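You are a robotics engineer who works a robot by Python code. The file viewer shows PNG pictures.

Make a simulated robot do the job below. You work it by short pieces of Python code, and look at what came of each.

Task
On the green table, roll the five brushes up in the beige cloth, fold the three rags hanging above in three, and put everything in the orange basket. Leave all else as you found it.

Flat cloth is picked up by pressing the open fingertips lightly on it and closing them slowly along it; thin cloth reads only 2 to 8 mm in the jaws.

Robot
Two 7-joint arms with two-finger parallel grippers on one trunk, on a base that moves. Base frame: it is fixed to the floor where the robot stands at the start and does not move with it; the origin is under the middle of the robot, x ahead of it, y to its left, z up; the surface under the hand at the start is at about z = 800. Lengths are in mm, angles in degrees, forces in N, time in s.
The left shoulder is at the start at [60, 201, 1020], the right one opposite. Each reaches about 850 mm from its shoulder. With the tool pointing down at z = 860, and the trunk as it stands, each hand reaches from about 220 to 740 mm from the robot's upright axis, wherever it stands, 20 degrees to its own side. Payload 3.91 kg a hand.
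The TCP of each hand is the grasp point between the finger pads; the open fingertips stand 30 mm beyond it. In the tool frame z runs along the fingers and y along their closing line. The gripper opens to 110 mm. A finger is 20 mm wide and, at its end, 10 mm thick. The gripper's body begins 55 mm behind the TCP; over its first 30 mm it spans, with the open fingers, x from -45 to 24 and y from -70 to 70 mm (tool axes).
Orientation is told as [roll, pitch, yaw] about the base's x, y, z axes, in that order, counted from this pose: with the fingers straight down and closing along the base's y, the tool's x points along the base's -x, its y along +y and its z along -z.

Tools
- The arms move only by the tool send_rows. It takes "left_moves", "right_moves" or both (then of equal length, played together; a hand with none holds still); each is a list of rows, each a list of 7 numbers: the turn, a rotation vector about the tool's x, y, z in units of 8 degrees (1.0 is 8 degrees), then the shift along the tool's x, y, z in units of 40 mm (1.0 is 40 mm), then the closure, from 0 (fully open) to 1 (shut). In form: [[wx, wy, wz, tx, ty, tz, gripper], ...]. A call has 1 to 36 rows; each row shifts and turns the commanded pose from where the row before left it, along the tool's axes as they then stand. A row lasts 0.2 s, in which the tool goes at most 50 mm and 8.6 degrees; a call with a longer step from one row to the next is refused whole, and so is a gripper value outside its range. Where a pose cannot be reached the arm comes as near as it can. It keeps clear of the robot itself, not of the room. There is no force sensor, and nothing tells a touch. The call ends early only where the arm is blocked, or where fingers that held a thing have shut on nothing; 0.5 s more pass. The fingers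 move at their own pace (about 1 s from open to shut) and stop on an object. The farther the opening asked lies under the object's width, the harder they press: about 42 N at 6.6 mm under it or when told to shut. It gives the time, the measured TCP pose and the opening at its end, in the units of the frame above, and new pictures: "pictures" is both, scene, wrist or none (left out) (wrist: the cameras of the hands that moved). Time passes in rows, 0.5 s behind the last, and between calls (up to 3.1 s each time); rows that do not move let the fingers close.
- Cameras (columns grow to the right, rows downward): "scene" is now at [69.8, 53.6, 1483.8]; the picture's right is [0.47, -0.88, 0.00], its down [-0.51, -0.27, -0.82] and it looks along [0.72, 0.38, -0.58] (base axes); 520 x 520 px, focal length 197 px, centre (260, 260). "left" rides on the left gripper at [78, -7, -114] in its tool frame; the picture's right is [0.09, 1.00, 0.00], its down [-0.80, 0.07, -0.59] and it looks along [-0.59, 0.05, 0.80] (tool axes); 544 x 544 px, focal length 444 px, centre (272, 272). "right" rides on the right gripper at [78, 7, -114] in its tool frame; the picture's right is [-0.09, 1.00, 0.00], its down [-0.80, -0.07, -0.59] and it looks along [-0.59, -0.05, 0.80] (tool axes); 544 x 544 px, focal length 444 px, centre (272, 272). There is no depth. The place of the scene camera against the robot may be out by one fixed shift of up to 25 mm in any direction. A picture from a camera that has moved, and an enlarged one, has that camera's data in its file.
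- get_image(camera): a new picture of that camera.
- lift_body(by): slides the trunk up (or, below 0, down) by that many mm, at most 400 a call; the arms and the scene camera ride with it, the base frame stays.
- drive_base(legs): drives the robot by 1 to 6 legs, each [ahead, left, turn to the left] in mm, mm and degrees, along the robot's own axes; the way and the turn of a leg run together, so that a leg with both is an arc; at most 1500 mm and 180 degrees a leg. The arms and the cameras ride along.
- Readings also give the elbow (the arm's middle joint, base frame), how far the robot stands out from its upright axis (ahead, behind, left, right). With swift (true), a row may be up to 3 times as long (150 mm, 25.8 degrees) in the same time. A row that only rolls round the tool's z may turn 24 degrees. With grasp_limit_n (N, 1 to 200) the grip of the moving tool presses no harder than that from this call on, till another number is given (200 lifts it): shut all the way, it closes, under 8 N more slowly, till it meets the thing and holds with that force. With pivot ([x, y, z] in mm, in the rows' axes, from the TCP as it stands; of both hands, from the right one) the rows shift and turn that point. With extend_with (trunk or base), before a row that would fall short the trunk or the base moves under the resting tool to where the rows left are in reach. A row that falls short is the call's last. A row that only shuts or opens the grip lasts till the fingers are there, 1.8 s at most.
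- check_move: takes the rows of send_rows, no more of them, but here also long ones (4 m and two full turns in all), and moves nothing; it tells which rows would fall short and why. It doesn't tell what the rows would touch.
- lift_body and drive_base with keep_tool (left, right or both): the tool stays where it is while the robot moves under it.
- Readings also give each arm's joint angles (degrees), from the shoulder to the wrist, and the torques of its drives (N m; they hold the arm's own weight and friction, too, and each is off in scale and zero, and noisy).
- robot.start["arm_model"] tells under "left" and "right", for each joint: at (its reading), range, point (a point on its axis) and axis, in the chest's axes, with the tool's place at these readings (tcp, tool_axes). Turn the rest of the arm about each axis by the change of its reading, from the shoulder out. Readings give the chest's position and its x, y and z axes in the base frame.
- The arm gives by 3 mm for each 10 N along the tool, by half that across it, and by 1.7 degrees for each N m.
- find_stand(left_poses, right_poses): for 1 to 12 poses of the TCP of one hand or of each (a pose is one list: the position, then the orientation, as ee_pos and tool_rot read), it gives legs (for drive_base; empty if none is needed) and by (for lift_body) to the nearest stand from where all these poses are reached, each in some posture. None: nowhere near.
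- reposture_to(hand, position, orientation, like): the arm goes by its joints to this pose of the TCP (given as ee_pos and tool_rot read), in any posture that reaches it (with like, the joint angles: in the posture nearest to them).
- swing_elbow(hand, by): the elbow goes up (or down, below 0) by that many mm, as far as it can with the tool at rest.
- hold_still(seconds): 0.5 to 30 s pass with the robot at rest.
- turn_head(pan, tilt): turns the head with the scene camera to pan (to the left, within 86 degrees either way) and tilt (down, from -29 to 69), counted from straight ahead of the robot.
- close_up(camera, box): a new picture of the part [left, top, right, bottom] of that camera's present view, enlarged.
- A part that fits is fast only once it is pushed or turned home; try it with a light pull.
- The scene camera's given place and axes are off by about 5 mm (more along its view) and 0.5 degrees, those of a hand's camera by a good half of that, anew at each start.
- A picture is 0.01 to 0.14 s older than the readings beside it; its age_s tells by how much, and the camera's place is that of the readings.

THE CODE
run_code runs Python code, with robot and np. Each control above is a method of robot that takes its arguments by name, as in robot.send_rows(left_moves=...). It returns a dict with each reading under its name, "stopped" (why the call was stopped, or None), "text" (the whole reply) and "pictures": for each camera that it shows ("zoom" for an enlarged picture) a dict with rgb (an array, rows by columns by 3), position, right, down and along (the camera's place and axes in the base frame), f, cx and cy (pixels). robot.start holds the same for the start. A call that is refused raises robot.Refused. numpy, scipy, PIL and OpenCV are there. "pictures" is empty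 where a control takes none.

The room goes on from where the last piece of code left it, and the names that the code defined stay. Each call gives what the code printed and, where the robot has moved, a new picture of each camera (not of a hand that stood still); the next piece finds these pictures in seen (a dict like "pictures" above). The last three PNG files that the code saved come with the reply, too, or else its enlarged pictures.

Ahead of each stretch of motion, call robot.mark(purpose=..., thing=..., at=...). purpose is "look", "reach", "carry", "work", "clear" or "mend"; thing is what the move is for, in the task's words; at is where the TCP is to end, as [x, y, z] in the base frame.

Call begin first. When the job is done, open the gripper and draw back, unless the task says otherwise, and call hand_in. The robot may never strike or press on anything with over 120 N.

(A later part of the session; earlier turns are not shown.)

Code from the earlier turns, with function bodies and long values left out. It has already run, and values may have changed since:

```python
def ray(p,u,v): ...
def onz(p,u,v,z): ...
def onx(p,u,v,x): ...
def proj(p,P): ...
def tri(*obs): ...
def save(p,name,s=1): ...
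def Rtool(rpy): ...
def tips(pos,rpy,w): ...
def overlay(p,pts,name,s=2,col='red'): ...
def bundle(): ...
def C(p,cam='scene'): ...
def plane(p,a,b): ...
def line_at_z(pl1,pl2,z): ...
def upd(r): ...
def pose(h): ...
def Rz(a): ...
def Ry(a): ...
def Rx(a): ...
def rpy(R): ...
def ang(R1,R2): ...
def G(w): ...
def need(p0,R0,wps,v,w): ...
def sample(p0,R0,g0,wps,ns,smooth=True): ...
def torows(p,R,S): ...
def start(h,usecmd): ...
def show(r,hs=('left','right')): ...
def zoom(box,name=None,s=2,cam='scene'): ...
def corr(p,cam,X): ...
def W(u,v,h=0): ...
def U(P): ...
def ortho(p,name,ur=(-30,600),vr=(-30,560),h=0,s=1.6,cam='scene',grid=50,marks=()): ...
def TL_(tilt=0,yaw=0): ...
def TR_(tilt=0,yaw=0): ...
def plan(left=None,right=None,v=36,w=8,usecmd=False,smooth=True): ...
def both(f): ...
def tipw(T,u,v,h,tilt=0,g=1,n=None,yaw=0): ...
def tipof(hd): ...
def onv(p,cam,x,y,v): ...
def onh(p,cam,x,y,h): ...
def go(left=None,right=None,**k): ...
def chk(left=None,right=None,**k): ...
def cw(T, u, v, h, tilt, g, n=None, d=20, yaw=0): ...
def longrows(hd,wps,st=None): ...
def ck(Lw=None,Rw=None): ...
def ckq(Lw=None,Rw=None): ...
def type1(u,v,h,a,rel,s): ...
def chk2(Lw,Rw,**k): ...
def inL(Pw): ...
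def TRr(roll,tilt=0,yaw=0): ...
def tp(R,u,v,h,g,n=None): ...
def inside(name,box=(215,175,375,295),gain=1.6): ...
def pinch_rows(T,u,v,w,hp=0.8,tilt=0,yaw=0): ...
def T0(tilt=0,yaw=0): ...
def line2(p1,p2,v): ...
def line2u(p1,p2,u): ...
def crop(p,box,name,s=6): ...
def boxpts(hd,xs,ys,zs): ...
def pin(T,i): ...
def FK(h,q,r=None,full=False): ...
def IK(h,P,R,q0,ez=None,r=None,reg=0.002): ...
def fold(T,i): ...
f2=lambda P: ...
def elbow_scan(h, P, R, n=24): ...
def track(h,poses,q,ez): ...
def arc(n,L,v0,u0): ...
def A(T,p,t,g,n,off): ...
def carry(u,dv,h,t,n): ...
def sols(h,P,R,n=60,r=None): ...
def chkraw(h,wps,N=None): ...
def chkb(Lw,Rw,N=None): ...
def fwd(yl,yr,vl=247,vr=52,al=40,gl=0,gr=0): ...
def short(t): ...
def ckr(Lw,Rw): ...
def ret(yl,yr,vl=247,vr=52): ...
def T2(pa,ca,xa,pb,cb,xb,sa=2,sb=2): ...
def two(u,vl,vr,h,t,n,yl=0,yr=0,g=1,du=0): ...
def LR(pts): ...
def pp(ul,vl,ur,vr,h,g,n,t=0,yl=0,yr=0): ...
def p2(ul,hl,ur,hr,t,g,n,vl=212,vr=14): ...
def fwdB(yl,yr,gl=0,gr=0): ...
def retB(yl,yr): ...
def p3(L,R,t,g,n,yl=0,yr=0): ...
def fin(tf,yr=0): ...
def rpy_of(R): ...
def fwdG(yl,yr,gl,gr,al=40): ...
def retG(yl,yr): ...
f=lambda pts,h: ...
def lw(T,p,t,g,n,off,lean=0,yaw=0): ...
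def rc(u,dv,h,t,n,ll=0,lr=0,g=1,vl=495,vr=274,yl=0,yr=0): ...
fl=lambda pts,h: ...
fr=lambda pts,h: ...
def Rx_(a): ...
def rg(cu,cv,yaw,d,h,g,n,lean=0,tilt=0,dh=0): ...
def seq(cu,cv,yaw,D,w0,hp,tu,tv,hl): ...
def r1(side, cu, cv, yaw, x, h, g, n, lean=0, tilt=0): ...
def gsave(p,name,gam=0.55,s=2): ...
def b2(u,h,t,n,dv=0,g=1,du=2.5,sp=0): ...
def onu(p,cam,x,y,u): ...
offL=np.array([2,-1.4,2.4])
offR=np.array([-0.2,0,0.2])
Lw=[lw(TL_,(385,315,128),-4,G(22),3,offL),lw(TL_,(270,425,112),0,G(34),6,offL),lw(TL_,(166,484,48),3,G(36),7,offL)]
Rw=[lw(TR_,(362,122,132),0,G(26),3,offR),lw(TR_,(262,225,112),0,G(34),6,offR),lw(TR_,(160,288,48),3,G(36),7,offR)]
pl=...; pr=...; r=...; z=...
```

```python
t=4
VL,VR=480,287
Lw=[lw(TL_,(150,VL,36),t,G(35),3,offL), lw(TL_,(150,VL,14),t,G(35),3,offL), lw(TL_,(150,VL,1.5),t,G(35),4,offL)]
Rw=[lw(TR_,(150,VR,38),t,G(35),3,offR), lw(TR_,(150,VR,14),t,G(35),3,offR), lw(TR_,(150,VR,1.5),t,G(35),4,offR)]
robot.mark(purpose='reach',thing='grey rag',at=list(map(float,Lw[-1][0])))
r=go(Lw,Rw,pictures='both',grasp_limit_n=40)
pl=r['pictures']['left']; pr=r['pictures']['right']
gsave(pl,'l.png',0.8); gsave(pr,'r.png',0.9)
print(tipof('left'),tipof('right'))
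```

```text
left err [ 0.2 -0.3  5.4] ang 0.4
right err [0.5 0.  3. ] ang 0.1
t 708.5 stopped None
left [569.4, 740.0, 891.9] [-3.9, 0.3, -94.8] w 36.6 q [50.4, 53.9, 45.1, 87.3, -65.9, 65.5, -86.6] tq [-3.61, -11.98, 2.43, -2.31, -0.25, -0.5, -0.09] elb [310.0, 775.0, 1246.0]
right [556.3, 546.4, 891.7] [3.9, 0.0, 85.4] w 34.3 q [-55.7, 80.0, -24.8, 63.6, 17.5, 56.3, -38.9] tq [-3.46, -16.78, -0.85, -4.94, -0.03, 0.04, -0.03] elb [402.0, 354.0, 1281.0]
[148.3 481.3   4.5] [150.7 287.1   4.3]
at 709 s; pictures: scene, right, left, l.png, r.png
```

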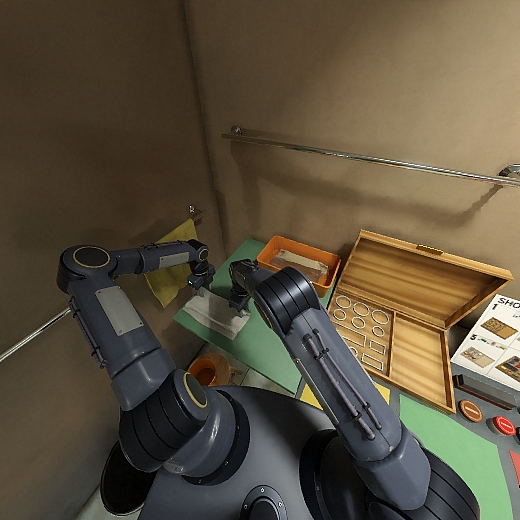

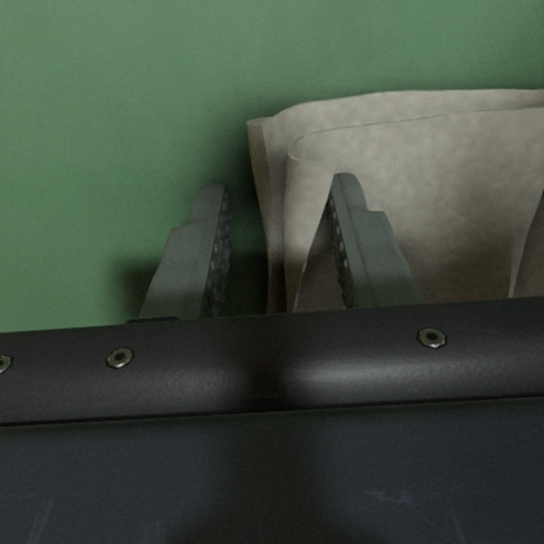

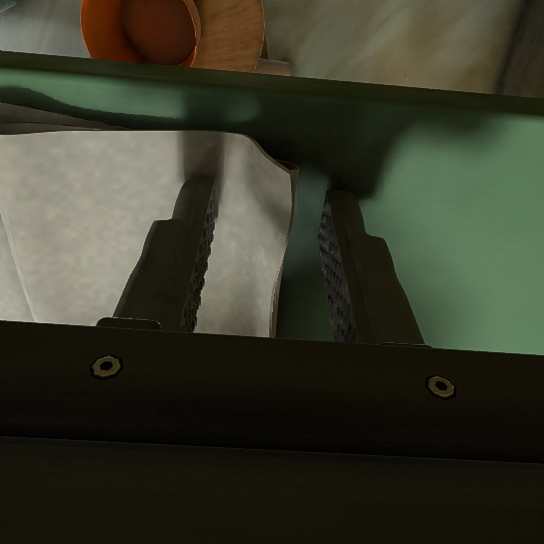

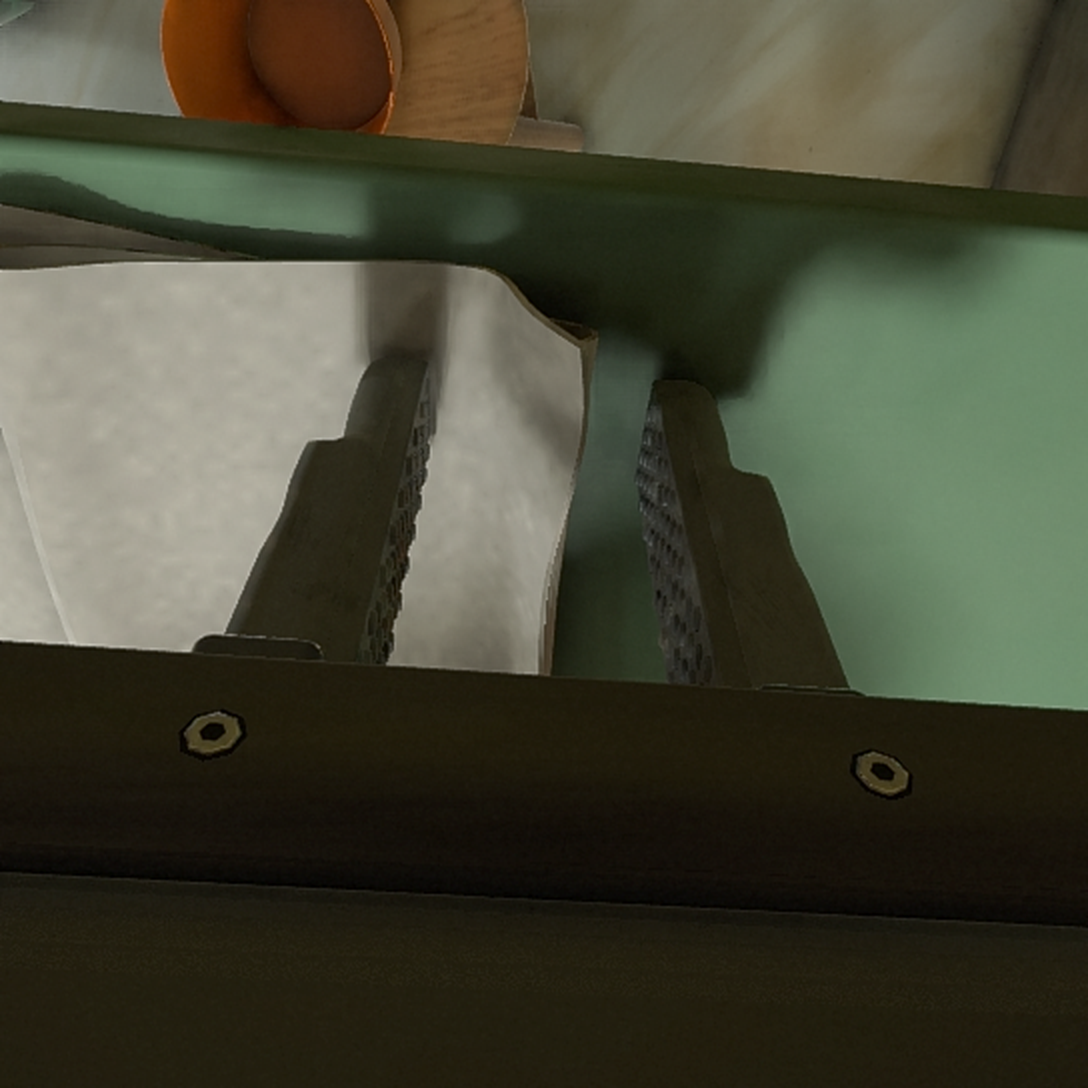

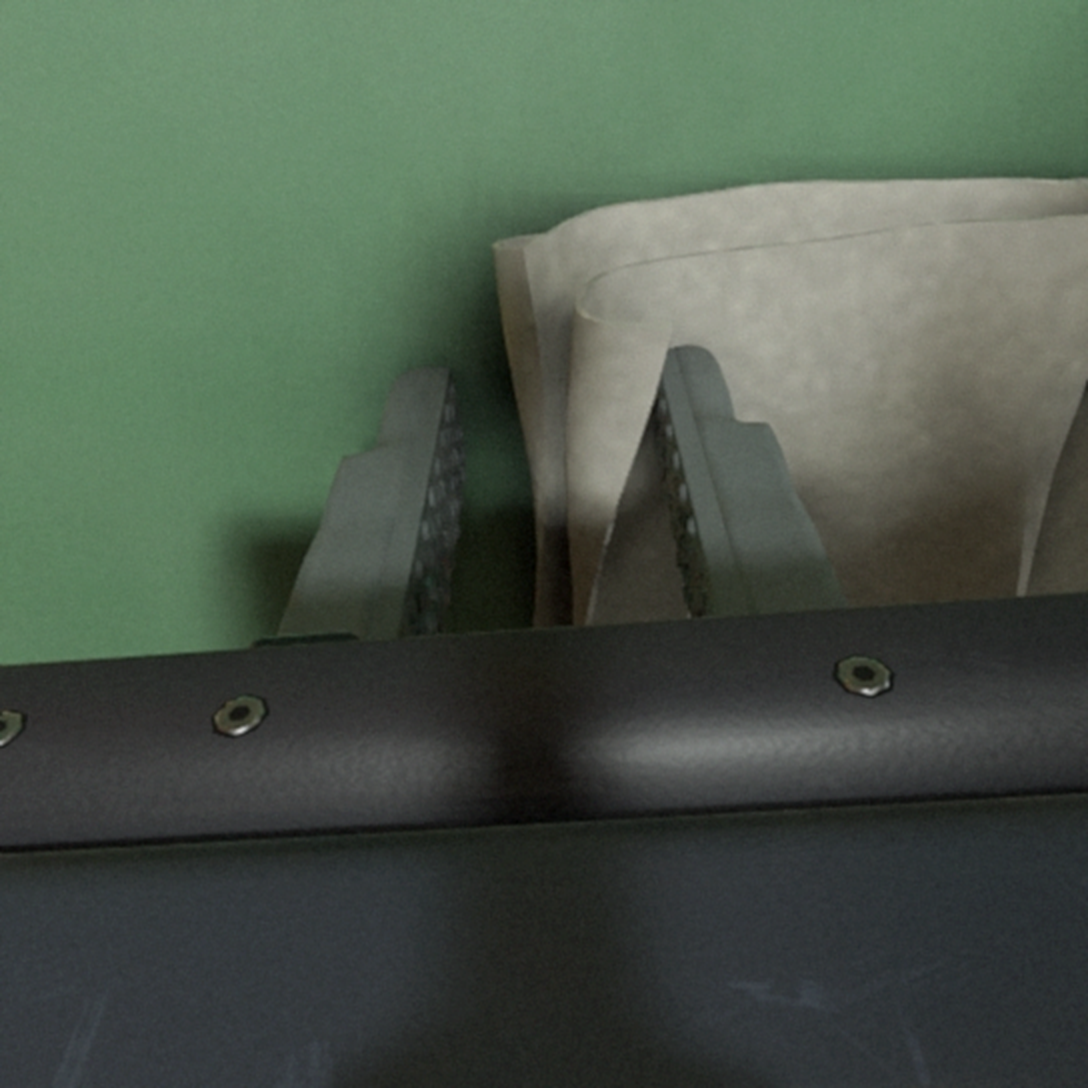

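```python
Lw=[];Rw=[]
for w in [28,21,15,9]:
    c=150-(35-w)*0.34
    Lw.append(lw(TL_,(c+1,VL,1.5),t,G(w),2,offL)); Rw.append(lw(TR_,(c-0.5,VR,1.5),t,G(w),2,offR))
for k in range(2):
    Lw.append(lw(TL_,(141.5,VL,1.5),t,1,2,offL)); Rw.append(lw(TR_,(140,VR,1.5),t,1,2,offR))
robot.mark(purpose='reach',thing='grey rag',at=list(map(float,Lw[-1][0])))
r=go(Lw,Rw,pictures='both')
pl=r['pictures']['left']; pr=r['pictures']['right']
gsave(pl,'l.png',0.8); gsave(pr,'r.png',0.9)
z=zoom([170,260,270,360],'z.png',2)
print(tipof('left'),tipof('right'))
```

```text
left err [ 3.2 -0.7  6. ] ang 0.4
right err [2.1 0.7 3.5] ang 0.5
t 711.5 stopped None
left [563.9, 740.3, 892.5] [-3.8, 0.1, -94.9] w 3.0 q [51.2, 53.2, 45.1, 88.5, -65.6, 64.9, -86.8] tq [-1.54, -12.11, 1.41, -1.31, -0.22, 0.33, -0.02] elb [305.0, 776.0, 1249.0]
right [548.0, 547.9, 892.2] [3.6, -0.3, 85.4] w 2.8 q [-57.6, 79.8, -26.1, 65.1, 19.5, 55.4, -39.4] tq [-3.76, -14.85, -0.34, -3.08, 0.11, 0.43, -0.04] elb [392.0, 357.0, 1284.0]
[142.8 481.    5.1] [142.5 288.1   4.8]
at 712 s; pictures: scene, right, left, l.png, r.png, z.png
```

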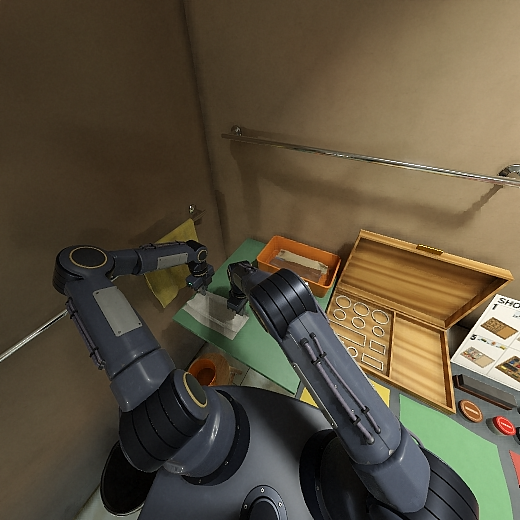

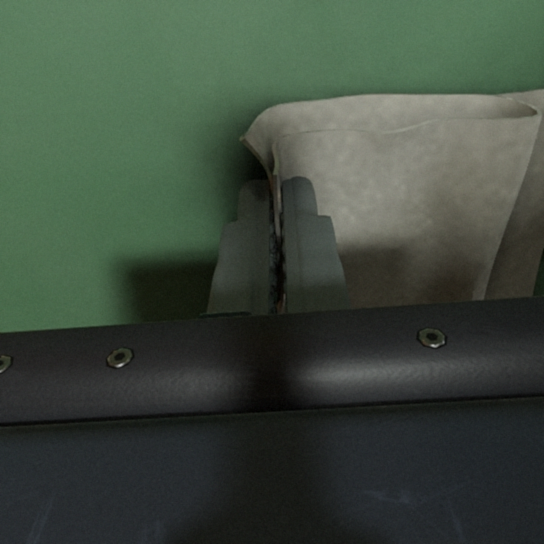

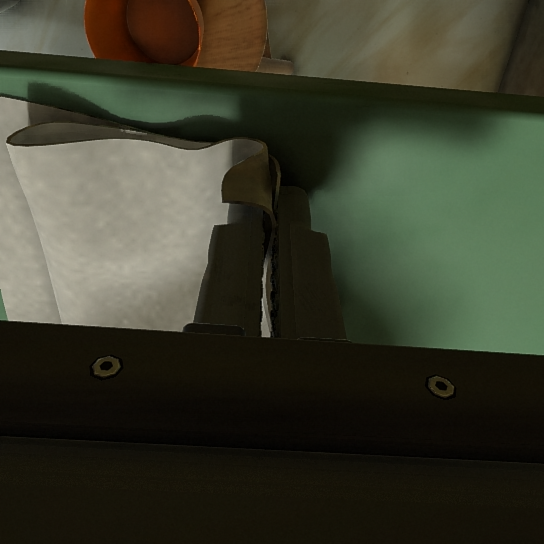

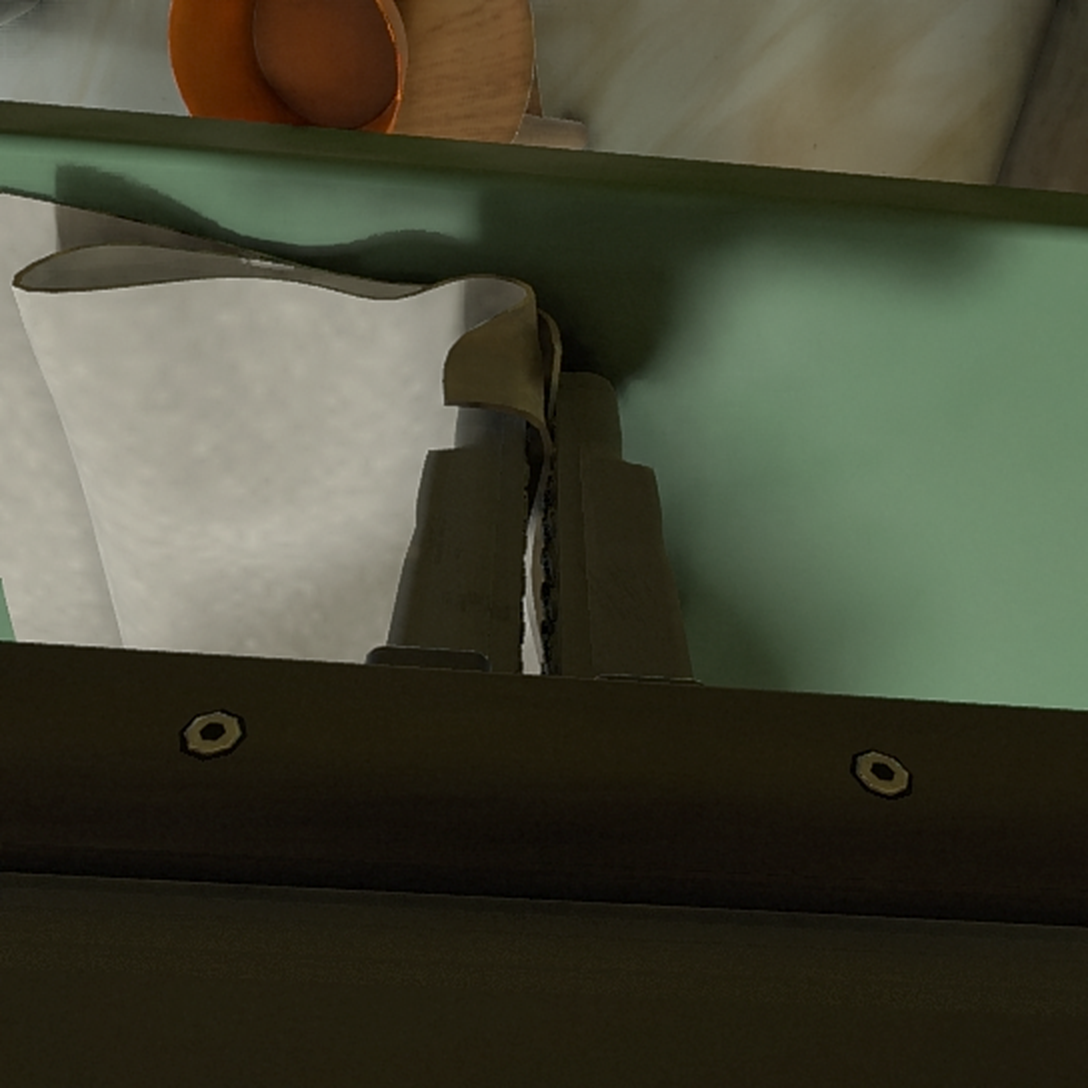

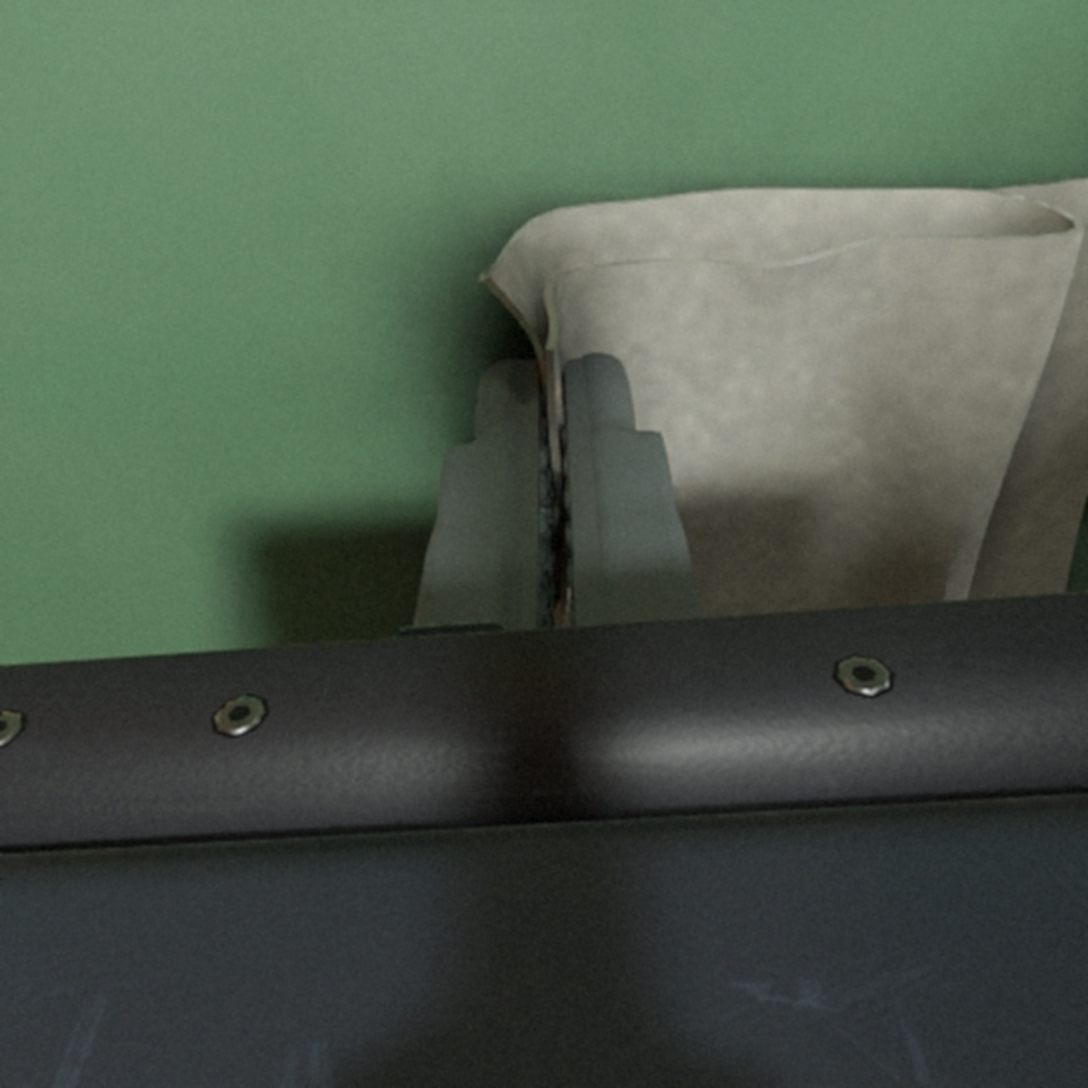

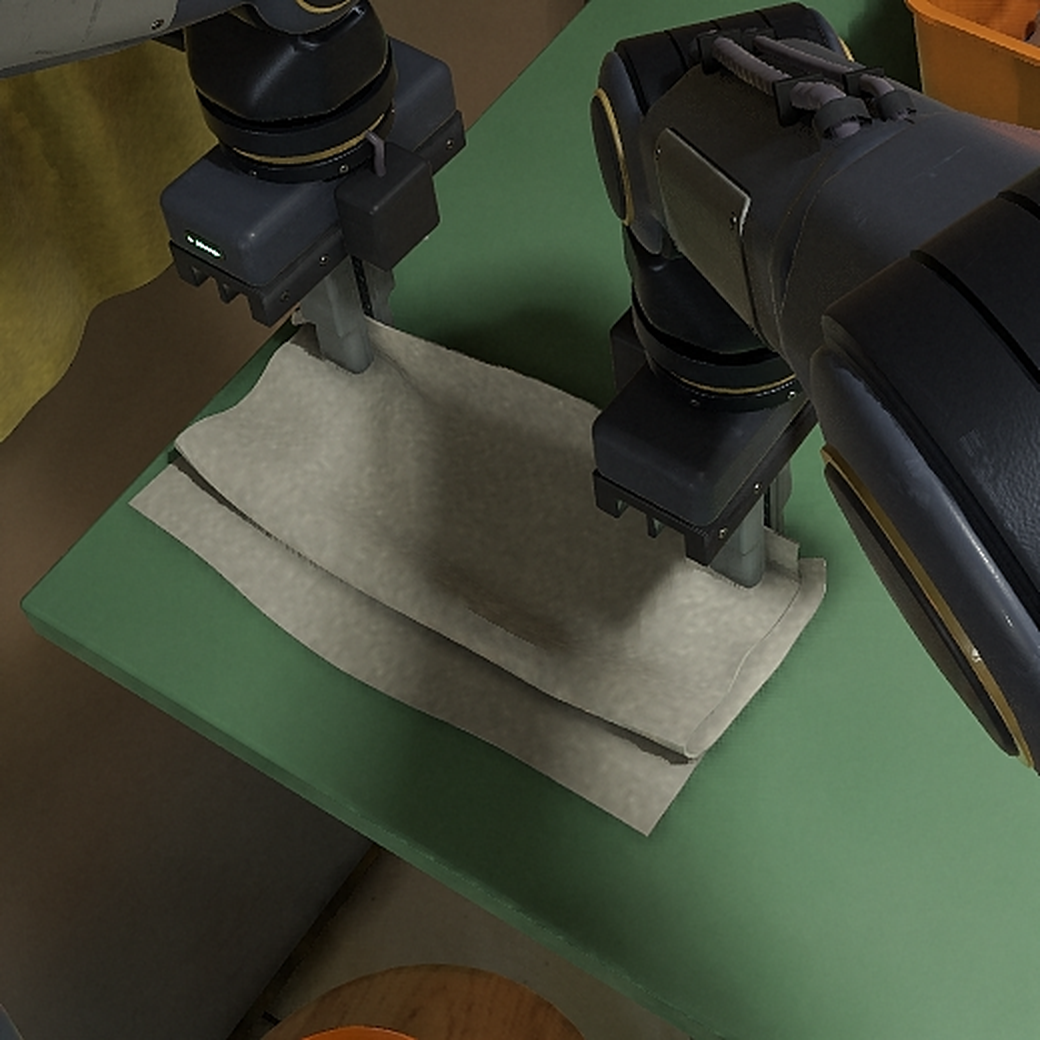

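```python
def g2(u,h,t,n,dv=0,g=1,sp=0):
    return lw(TL_,(u+0.5,VL+dv+sp/2,h),t,g,n,offL),lw(TR_,(u-0.5,VR+dv-sp/2,h),t,g,n,offR)
pts=[g2(141,13,4,3),g2(136,50,2,5),g2(135,95,0,6,-8)]
Lw,Rw=LR(pts)
robot.mark(purpose='carry',thing='grey rag',at=list(map(float,Lw[-1][0])))
r=go(Lw,Rw,pictures='both')
pl=r['pictures']['left']; pr=r['pictures']['right']
gsave(pl,'l.png',0.8); gsave(pr,'r.png',0.9)
z=zoom([170,250,280,360],'z.png',2)
print(tipof('left'),tipof('right'))
```

```text
left err [-0.1 -0.3  1. ] ang 0.2
right err [0.9 0.6 0.4] ang 0.3
t 714.9 stopped None
left [551.9, 733.4, 981.1] [0.1, -0.1, -94.8] w 3.0 q [56.5, 41.7, 54.2, 94.1, -58.4, 68.0, -88.6] tq [-4.05, -14.45, 4.86, -3.56, -0.09, 0.0, 0.0] elb [262.0, 762.0, 1304.0]
right [538.5, 540.4, 982.7] [0.2, 0.1, 85.2] w 2.8 q [-63.3, 69.1, -28.8, 69.8, 15.8, 60.8, -35.9] tq [-3.76, -17.61, -1.61, -6.27, -0.02, -0.02, -0.05] elb [360.0, 331.0, 1341.0]
[133.4 473.1  93.6] [135.4 279.6  95.2]
at 715 s; pictures: scene, right, left, l.png, r.png, z.png
```

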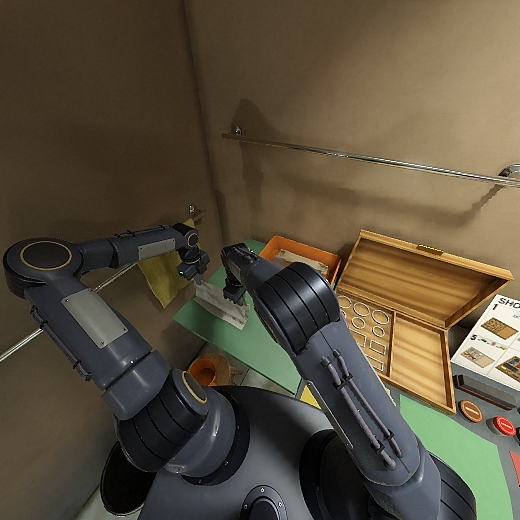

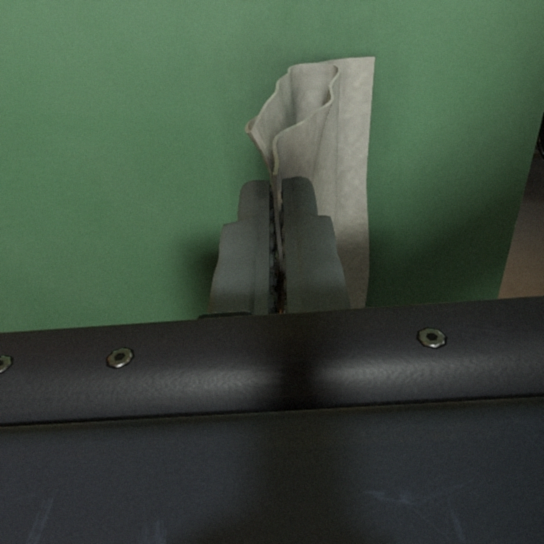

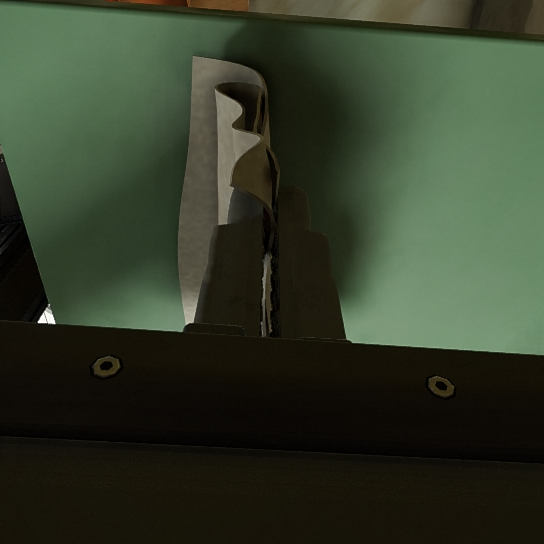

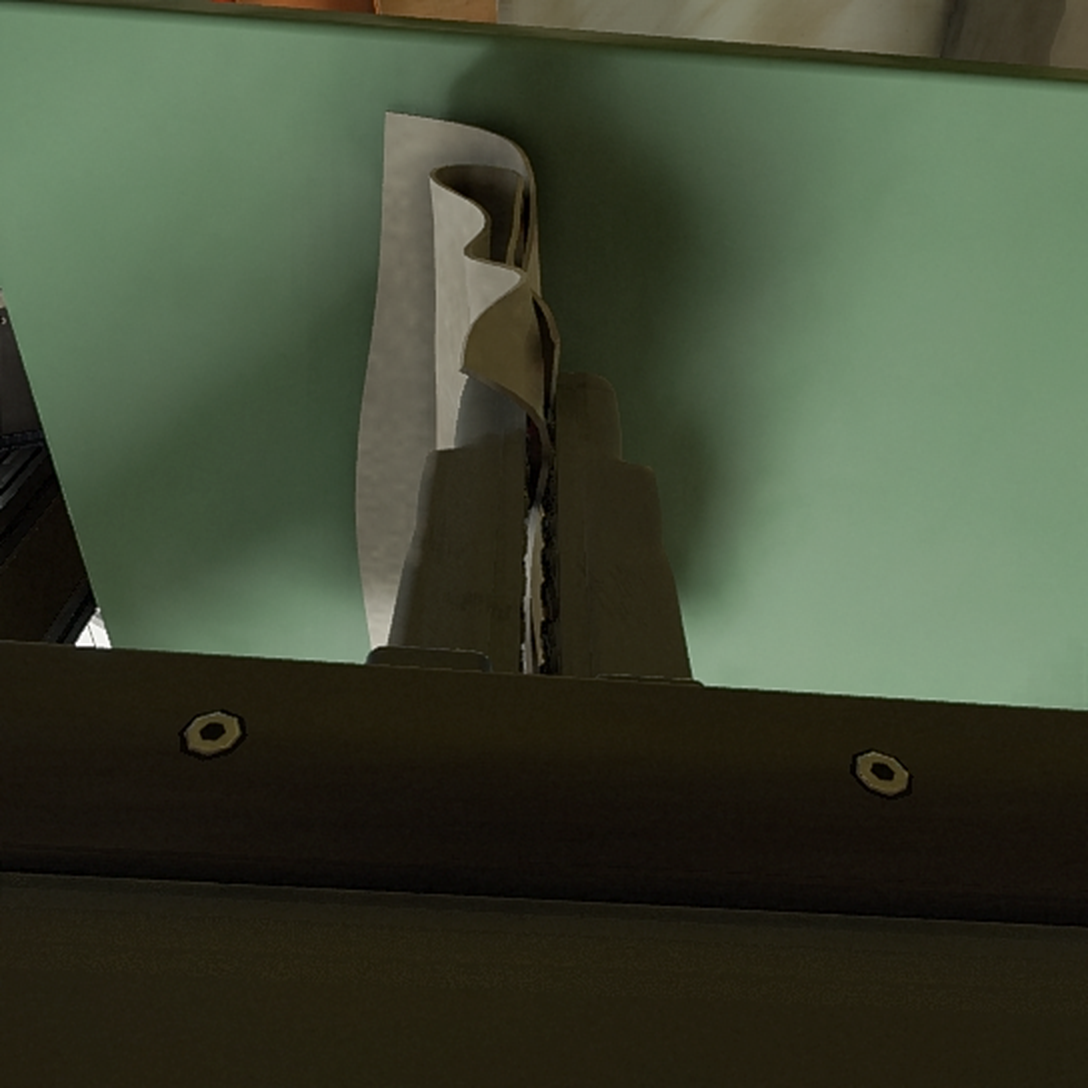

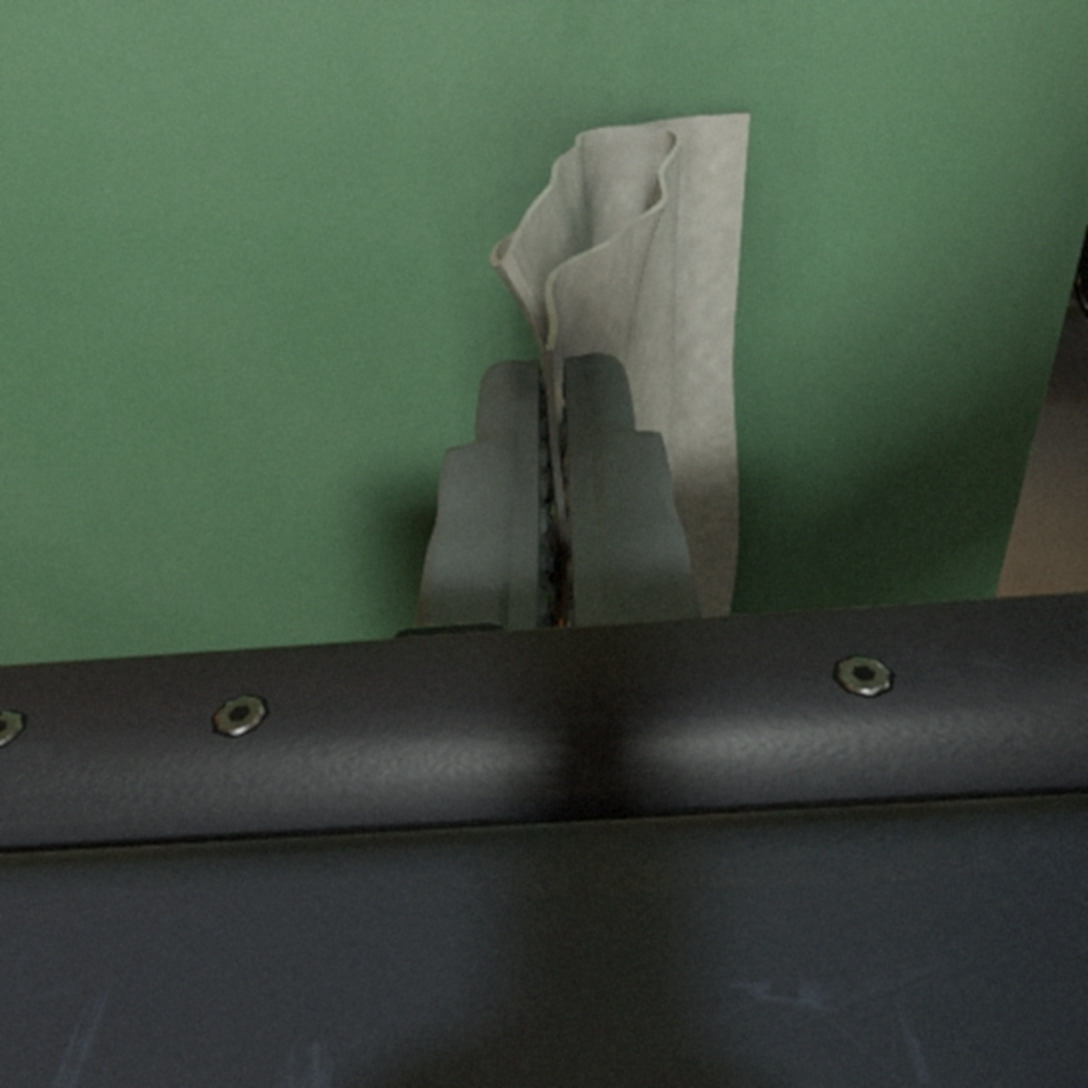

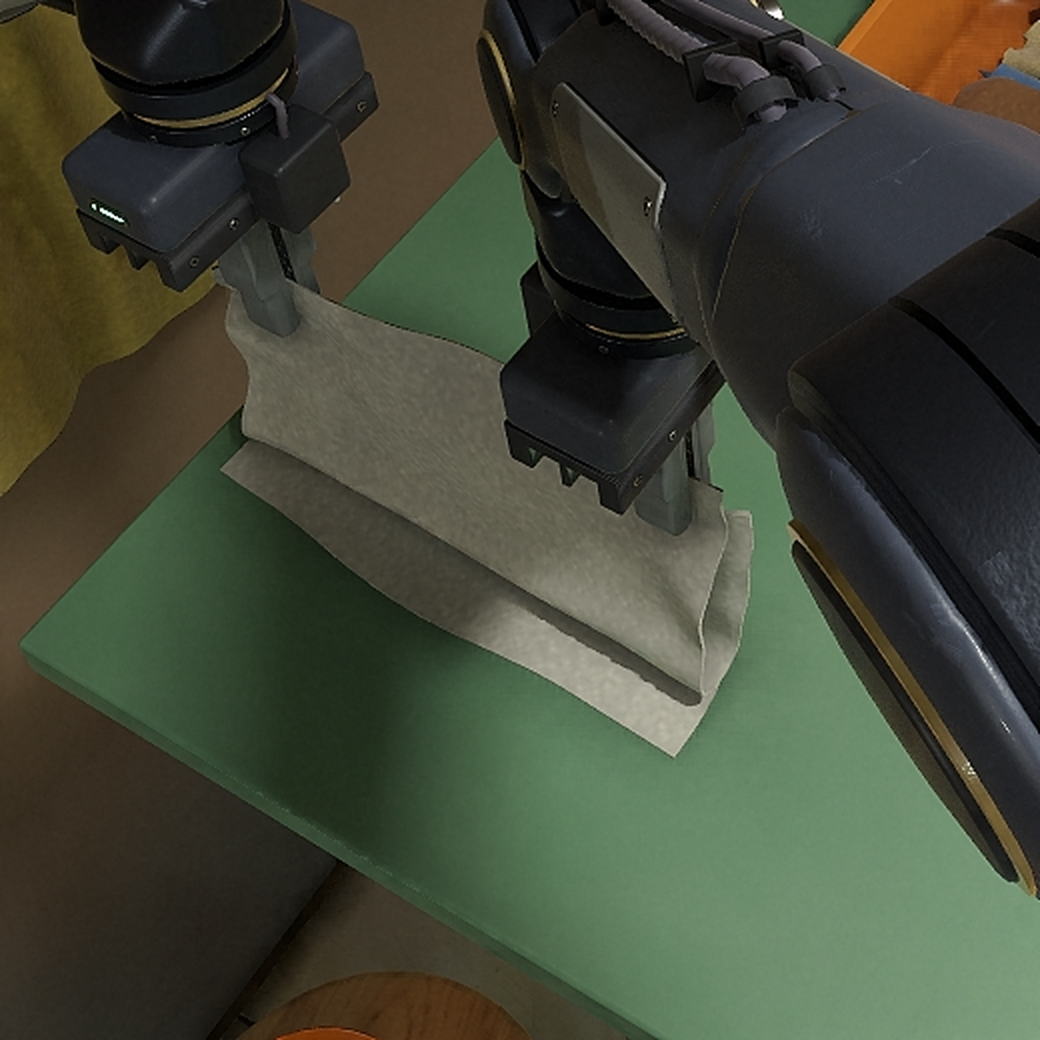

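```python
offL=np.array([1.2,-1.0,1.2]); offR=np.array([0,-0.3,0])
pts=[g2(155,145,-1,4,-35),g2(225,205,-6,7,-115),g2(320,238,-12,8,-184)]
Lw,Rw=LR(pts)
if chk2(Lw,Rw):
    robot.mark(purpose='carry',thing='grey rag',at=list(map(float,Lw[-1][0])))
    r=go(Lw,Rw,pictures='both')
    pl=r['pictures']['left']; pr=r['pictures']['right']
    gsave(pl,'l.png',0.7); gsave(pr,'r.png',0.9)
    z=zoom([232,215,342,325],'z.png',2)
    print(tipof('left'),tipof('right'))
```

```text
19 every row is in reach
left err [-0.9 -0.6  0.8] ang 0.4
right err [0.1 0.6 0.4] ang 0.2
t 719.4 stopped None
left [716.0, 542.8, 1124.4] [12.2, 0.3, -94.6] w 3.0 q [19.1, 46.6, 55.7, 72.6, -58.8, 79.5, -69.1] tq [-5.2, -15.78, 5.4, -4.15, -0.03, -0.36, -0.06] elb [388.0, 676.0, 1321.0]
right [701.6, 350.9, 1125.2] [-11.9, 0.1, 85.5] w 2.8 q [-52.3, 46.8, -40.4, 75.0, 2.8, 63.6, -55.5] tq [-4.66, -13.08, -1.42, -7.32, -0.17, -0.26, -0.03] elb [391.0, 215.0, 1415.0]
[318.6 296.4 237.6] [319.5 103.8 238.3]
at 721 s; pictures: scene, right, left, l.png, r.png, z.png
```

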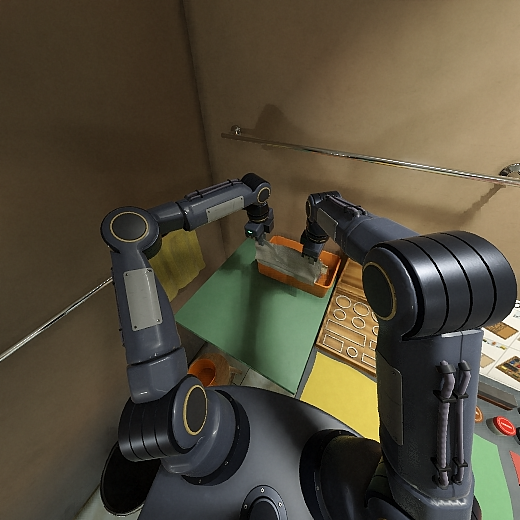

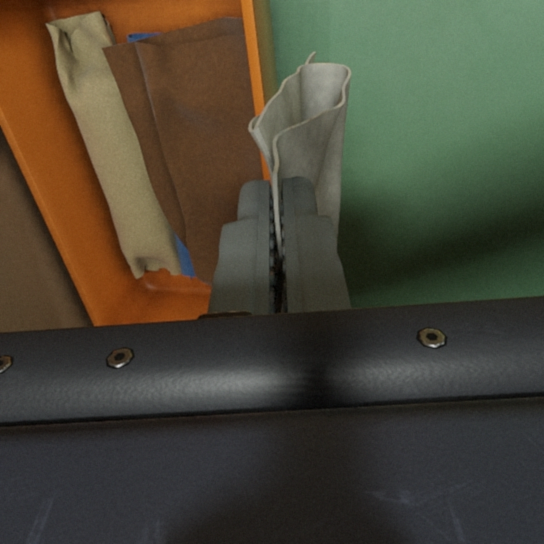

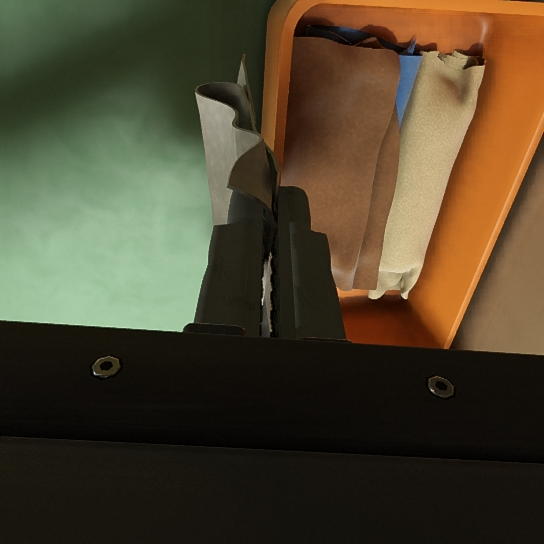

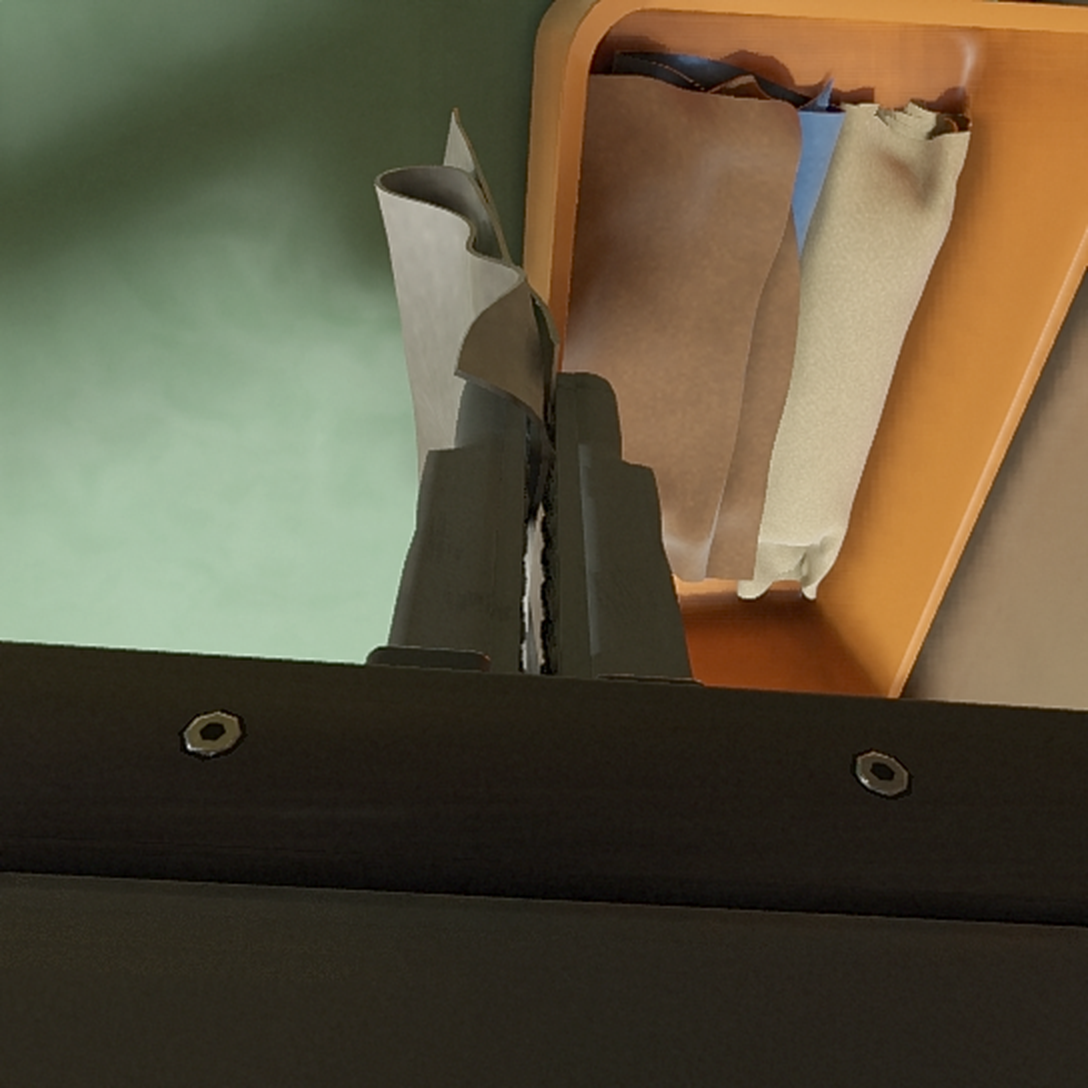

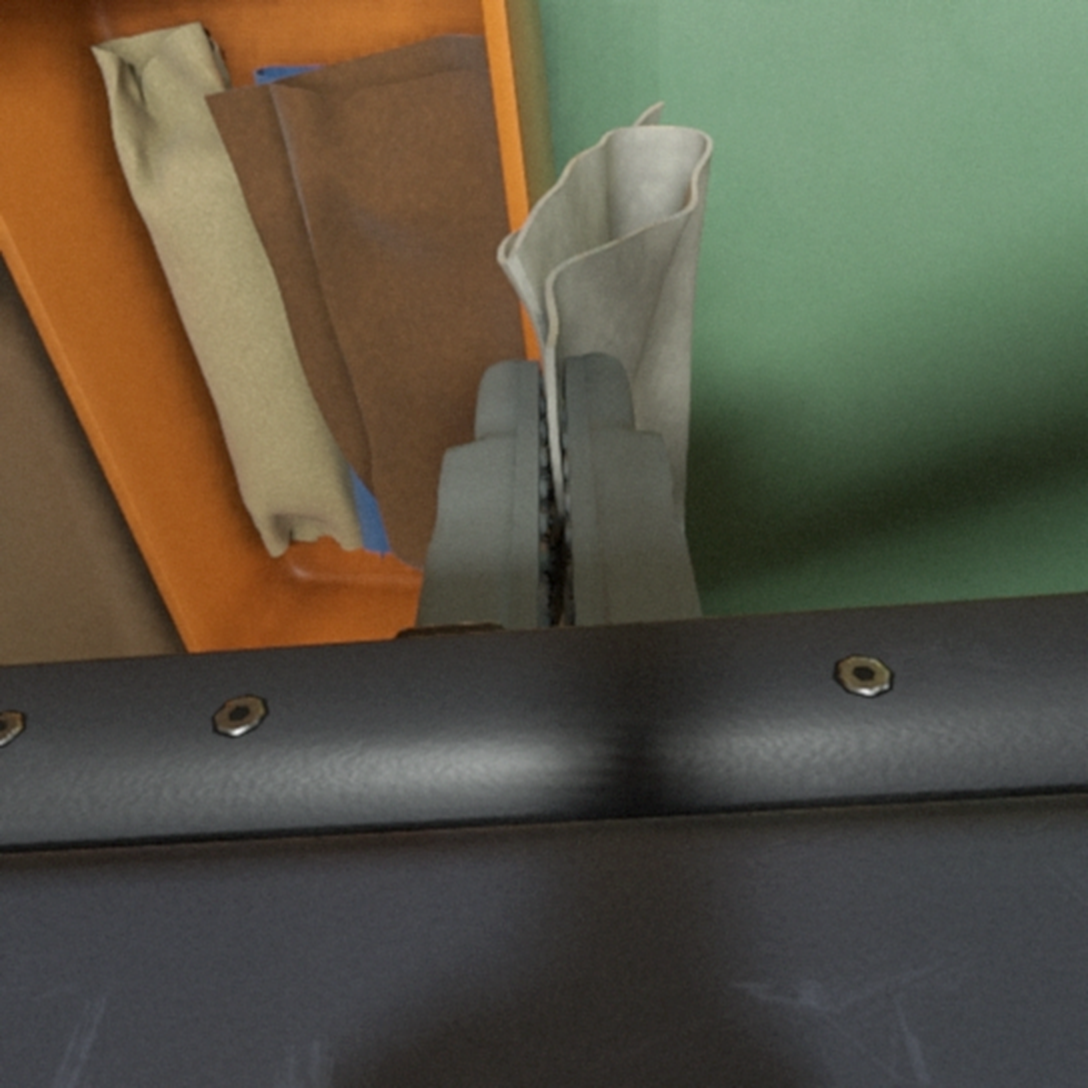

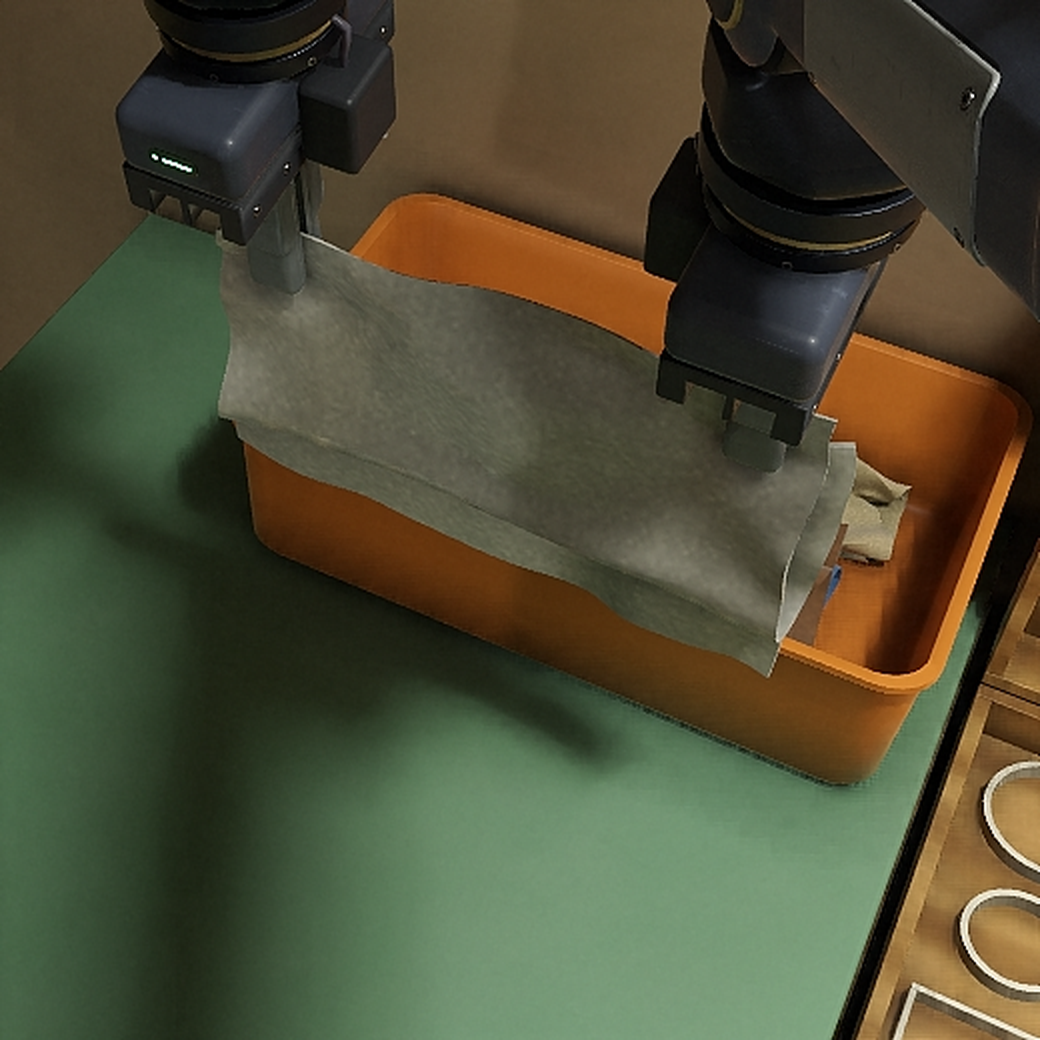

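```python
print(T2(z,'scene',(770,675),pr,'right',(662,103)),T2(z,'scene',(235,432),pl,'left',(457,108)))
print(T2(z,'scene',(778,638),pr,'right',(705,135)),T2(z,'scene',(220,415),pl,'left',(378,180)))
for x,y in [(400,510),(560,575),(650,630)]: print(np.round(onu(z,'scene',x/2,y/2,320)))
D=-190
pts=[g2(390,238,-19,4,D),g2(470,222,-29,6,D),g2(520,185,-37,5,D),g2(521,152,-37,4,D),g2(494,112,-29,5,D),g2(462,80,-19,5,D)]
Lw,Rw=LR(pts); print(ckr(Lw,Rw))
```

```text
(array([311. ,  74.7, 129.5]), [0.3, 0.3]) (array([320.8, 323.8, 126.9]), [2.8, 2.8])
(array([298. ,  74.7, 166.6]), [0.3, 0.3]) (array([297.8, 315.9, 161.6]), [1.5, 1.5])
[320. 239. 125.]
[320. 166. 126.]
[320. 125. 116.]
(29, 'every row is in reach')
at 721 s; pictures: scene
```

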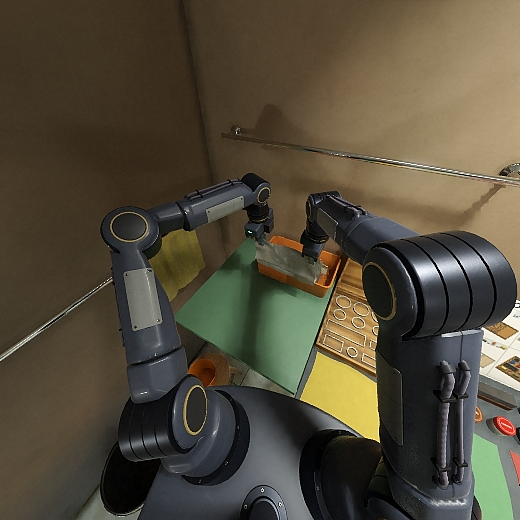

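```python
D=-190
pts=[g2(378,234,-10,4,D),g2(403,205,-7,4,D),g2(402,168,-5,3,D),g2(396,144,-5,3,D),g2(412,122,-8,3,D),g2(436,98,-13,4,D)]
Lw,Rw=LR(pts)
if chk2(Lw,Rw):
    robot.mark(purpose='carry',thing='grey rag',at=list(map(float,Lw[-1][0])))
    r=go(Lw,Rw,pictures='both')
    pl=r['pictures']['left']; pr=r['pictures']['right']
    gsave(pl,'l.png',0.7); gsave(pr,'r.png',0.9)
    z=zoom([250,220,340,310],'z.png',2)
    print(tipof('left'),tipof('right'))
```

```text
21 every row is in reach
left err [ 0.5 -0.6  1.1] ang 0.4
right err [ 0.9 -0.1  0.8] ang 0.2
t 725.5 stopped None
left [832.0, 527.6, 984.6] [13.1, 0.4, -94.7] w 3.0 q [8.3, 71.4, 46.6, 45.9, -66.9, 71.7, -77.3] tq [-7.48, -18.86, 4.12, -3.72, 0.01, -0.24, -0.05] elb [485.0, 619.0, 1216.0]
right [817.1, 335.0, 985.5] [-13.1, 0.2, 85.3] w 2.8 q [-32.8, 66.9, -35.7, 58.1, 7.6, 54.3, -62.6] tq [-6.4, -19.09, -1.5, -6.49, -0.11, -0.37, -0.04] elb [498.0, 244.0, 1313.0]
[435.9 290.6  97.9] [436.5  97.2  98.8]
at 727 s; pictures: scene, right, left, l.png, r.png, z.png
```

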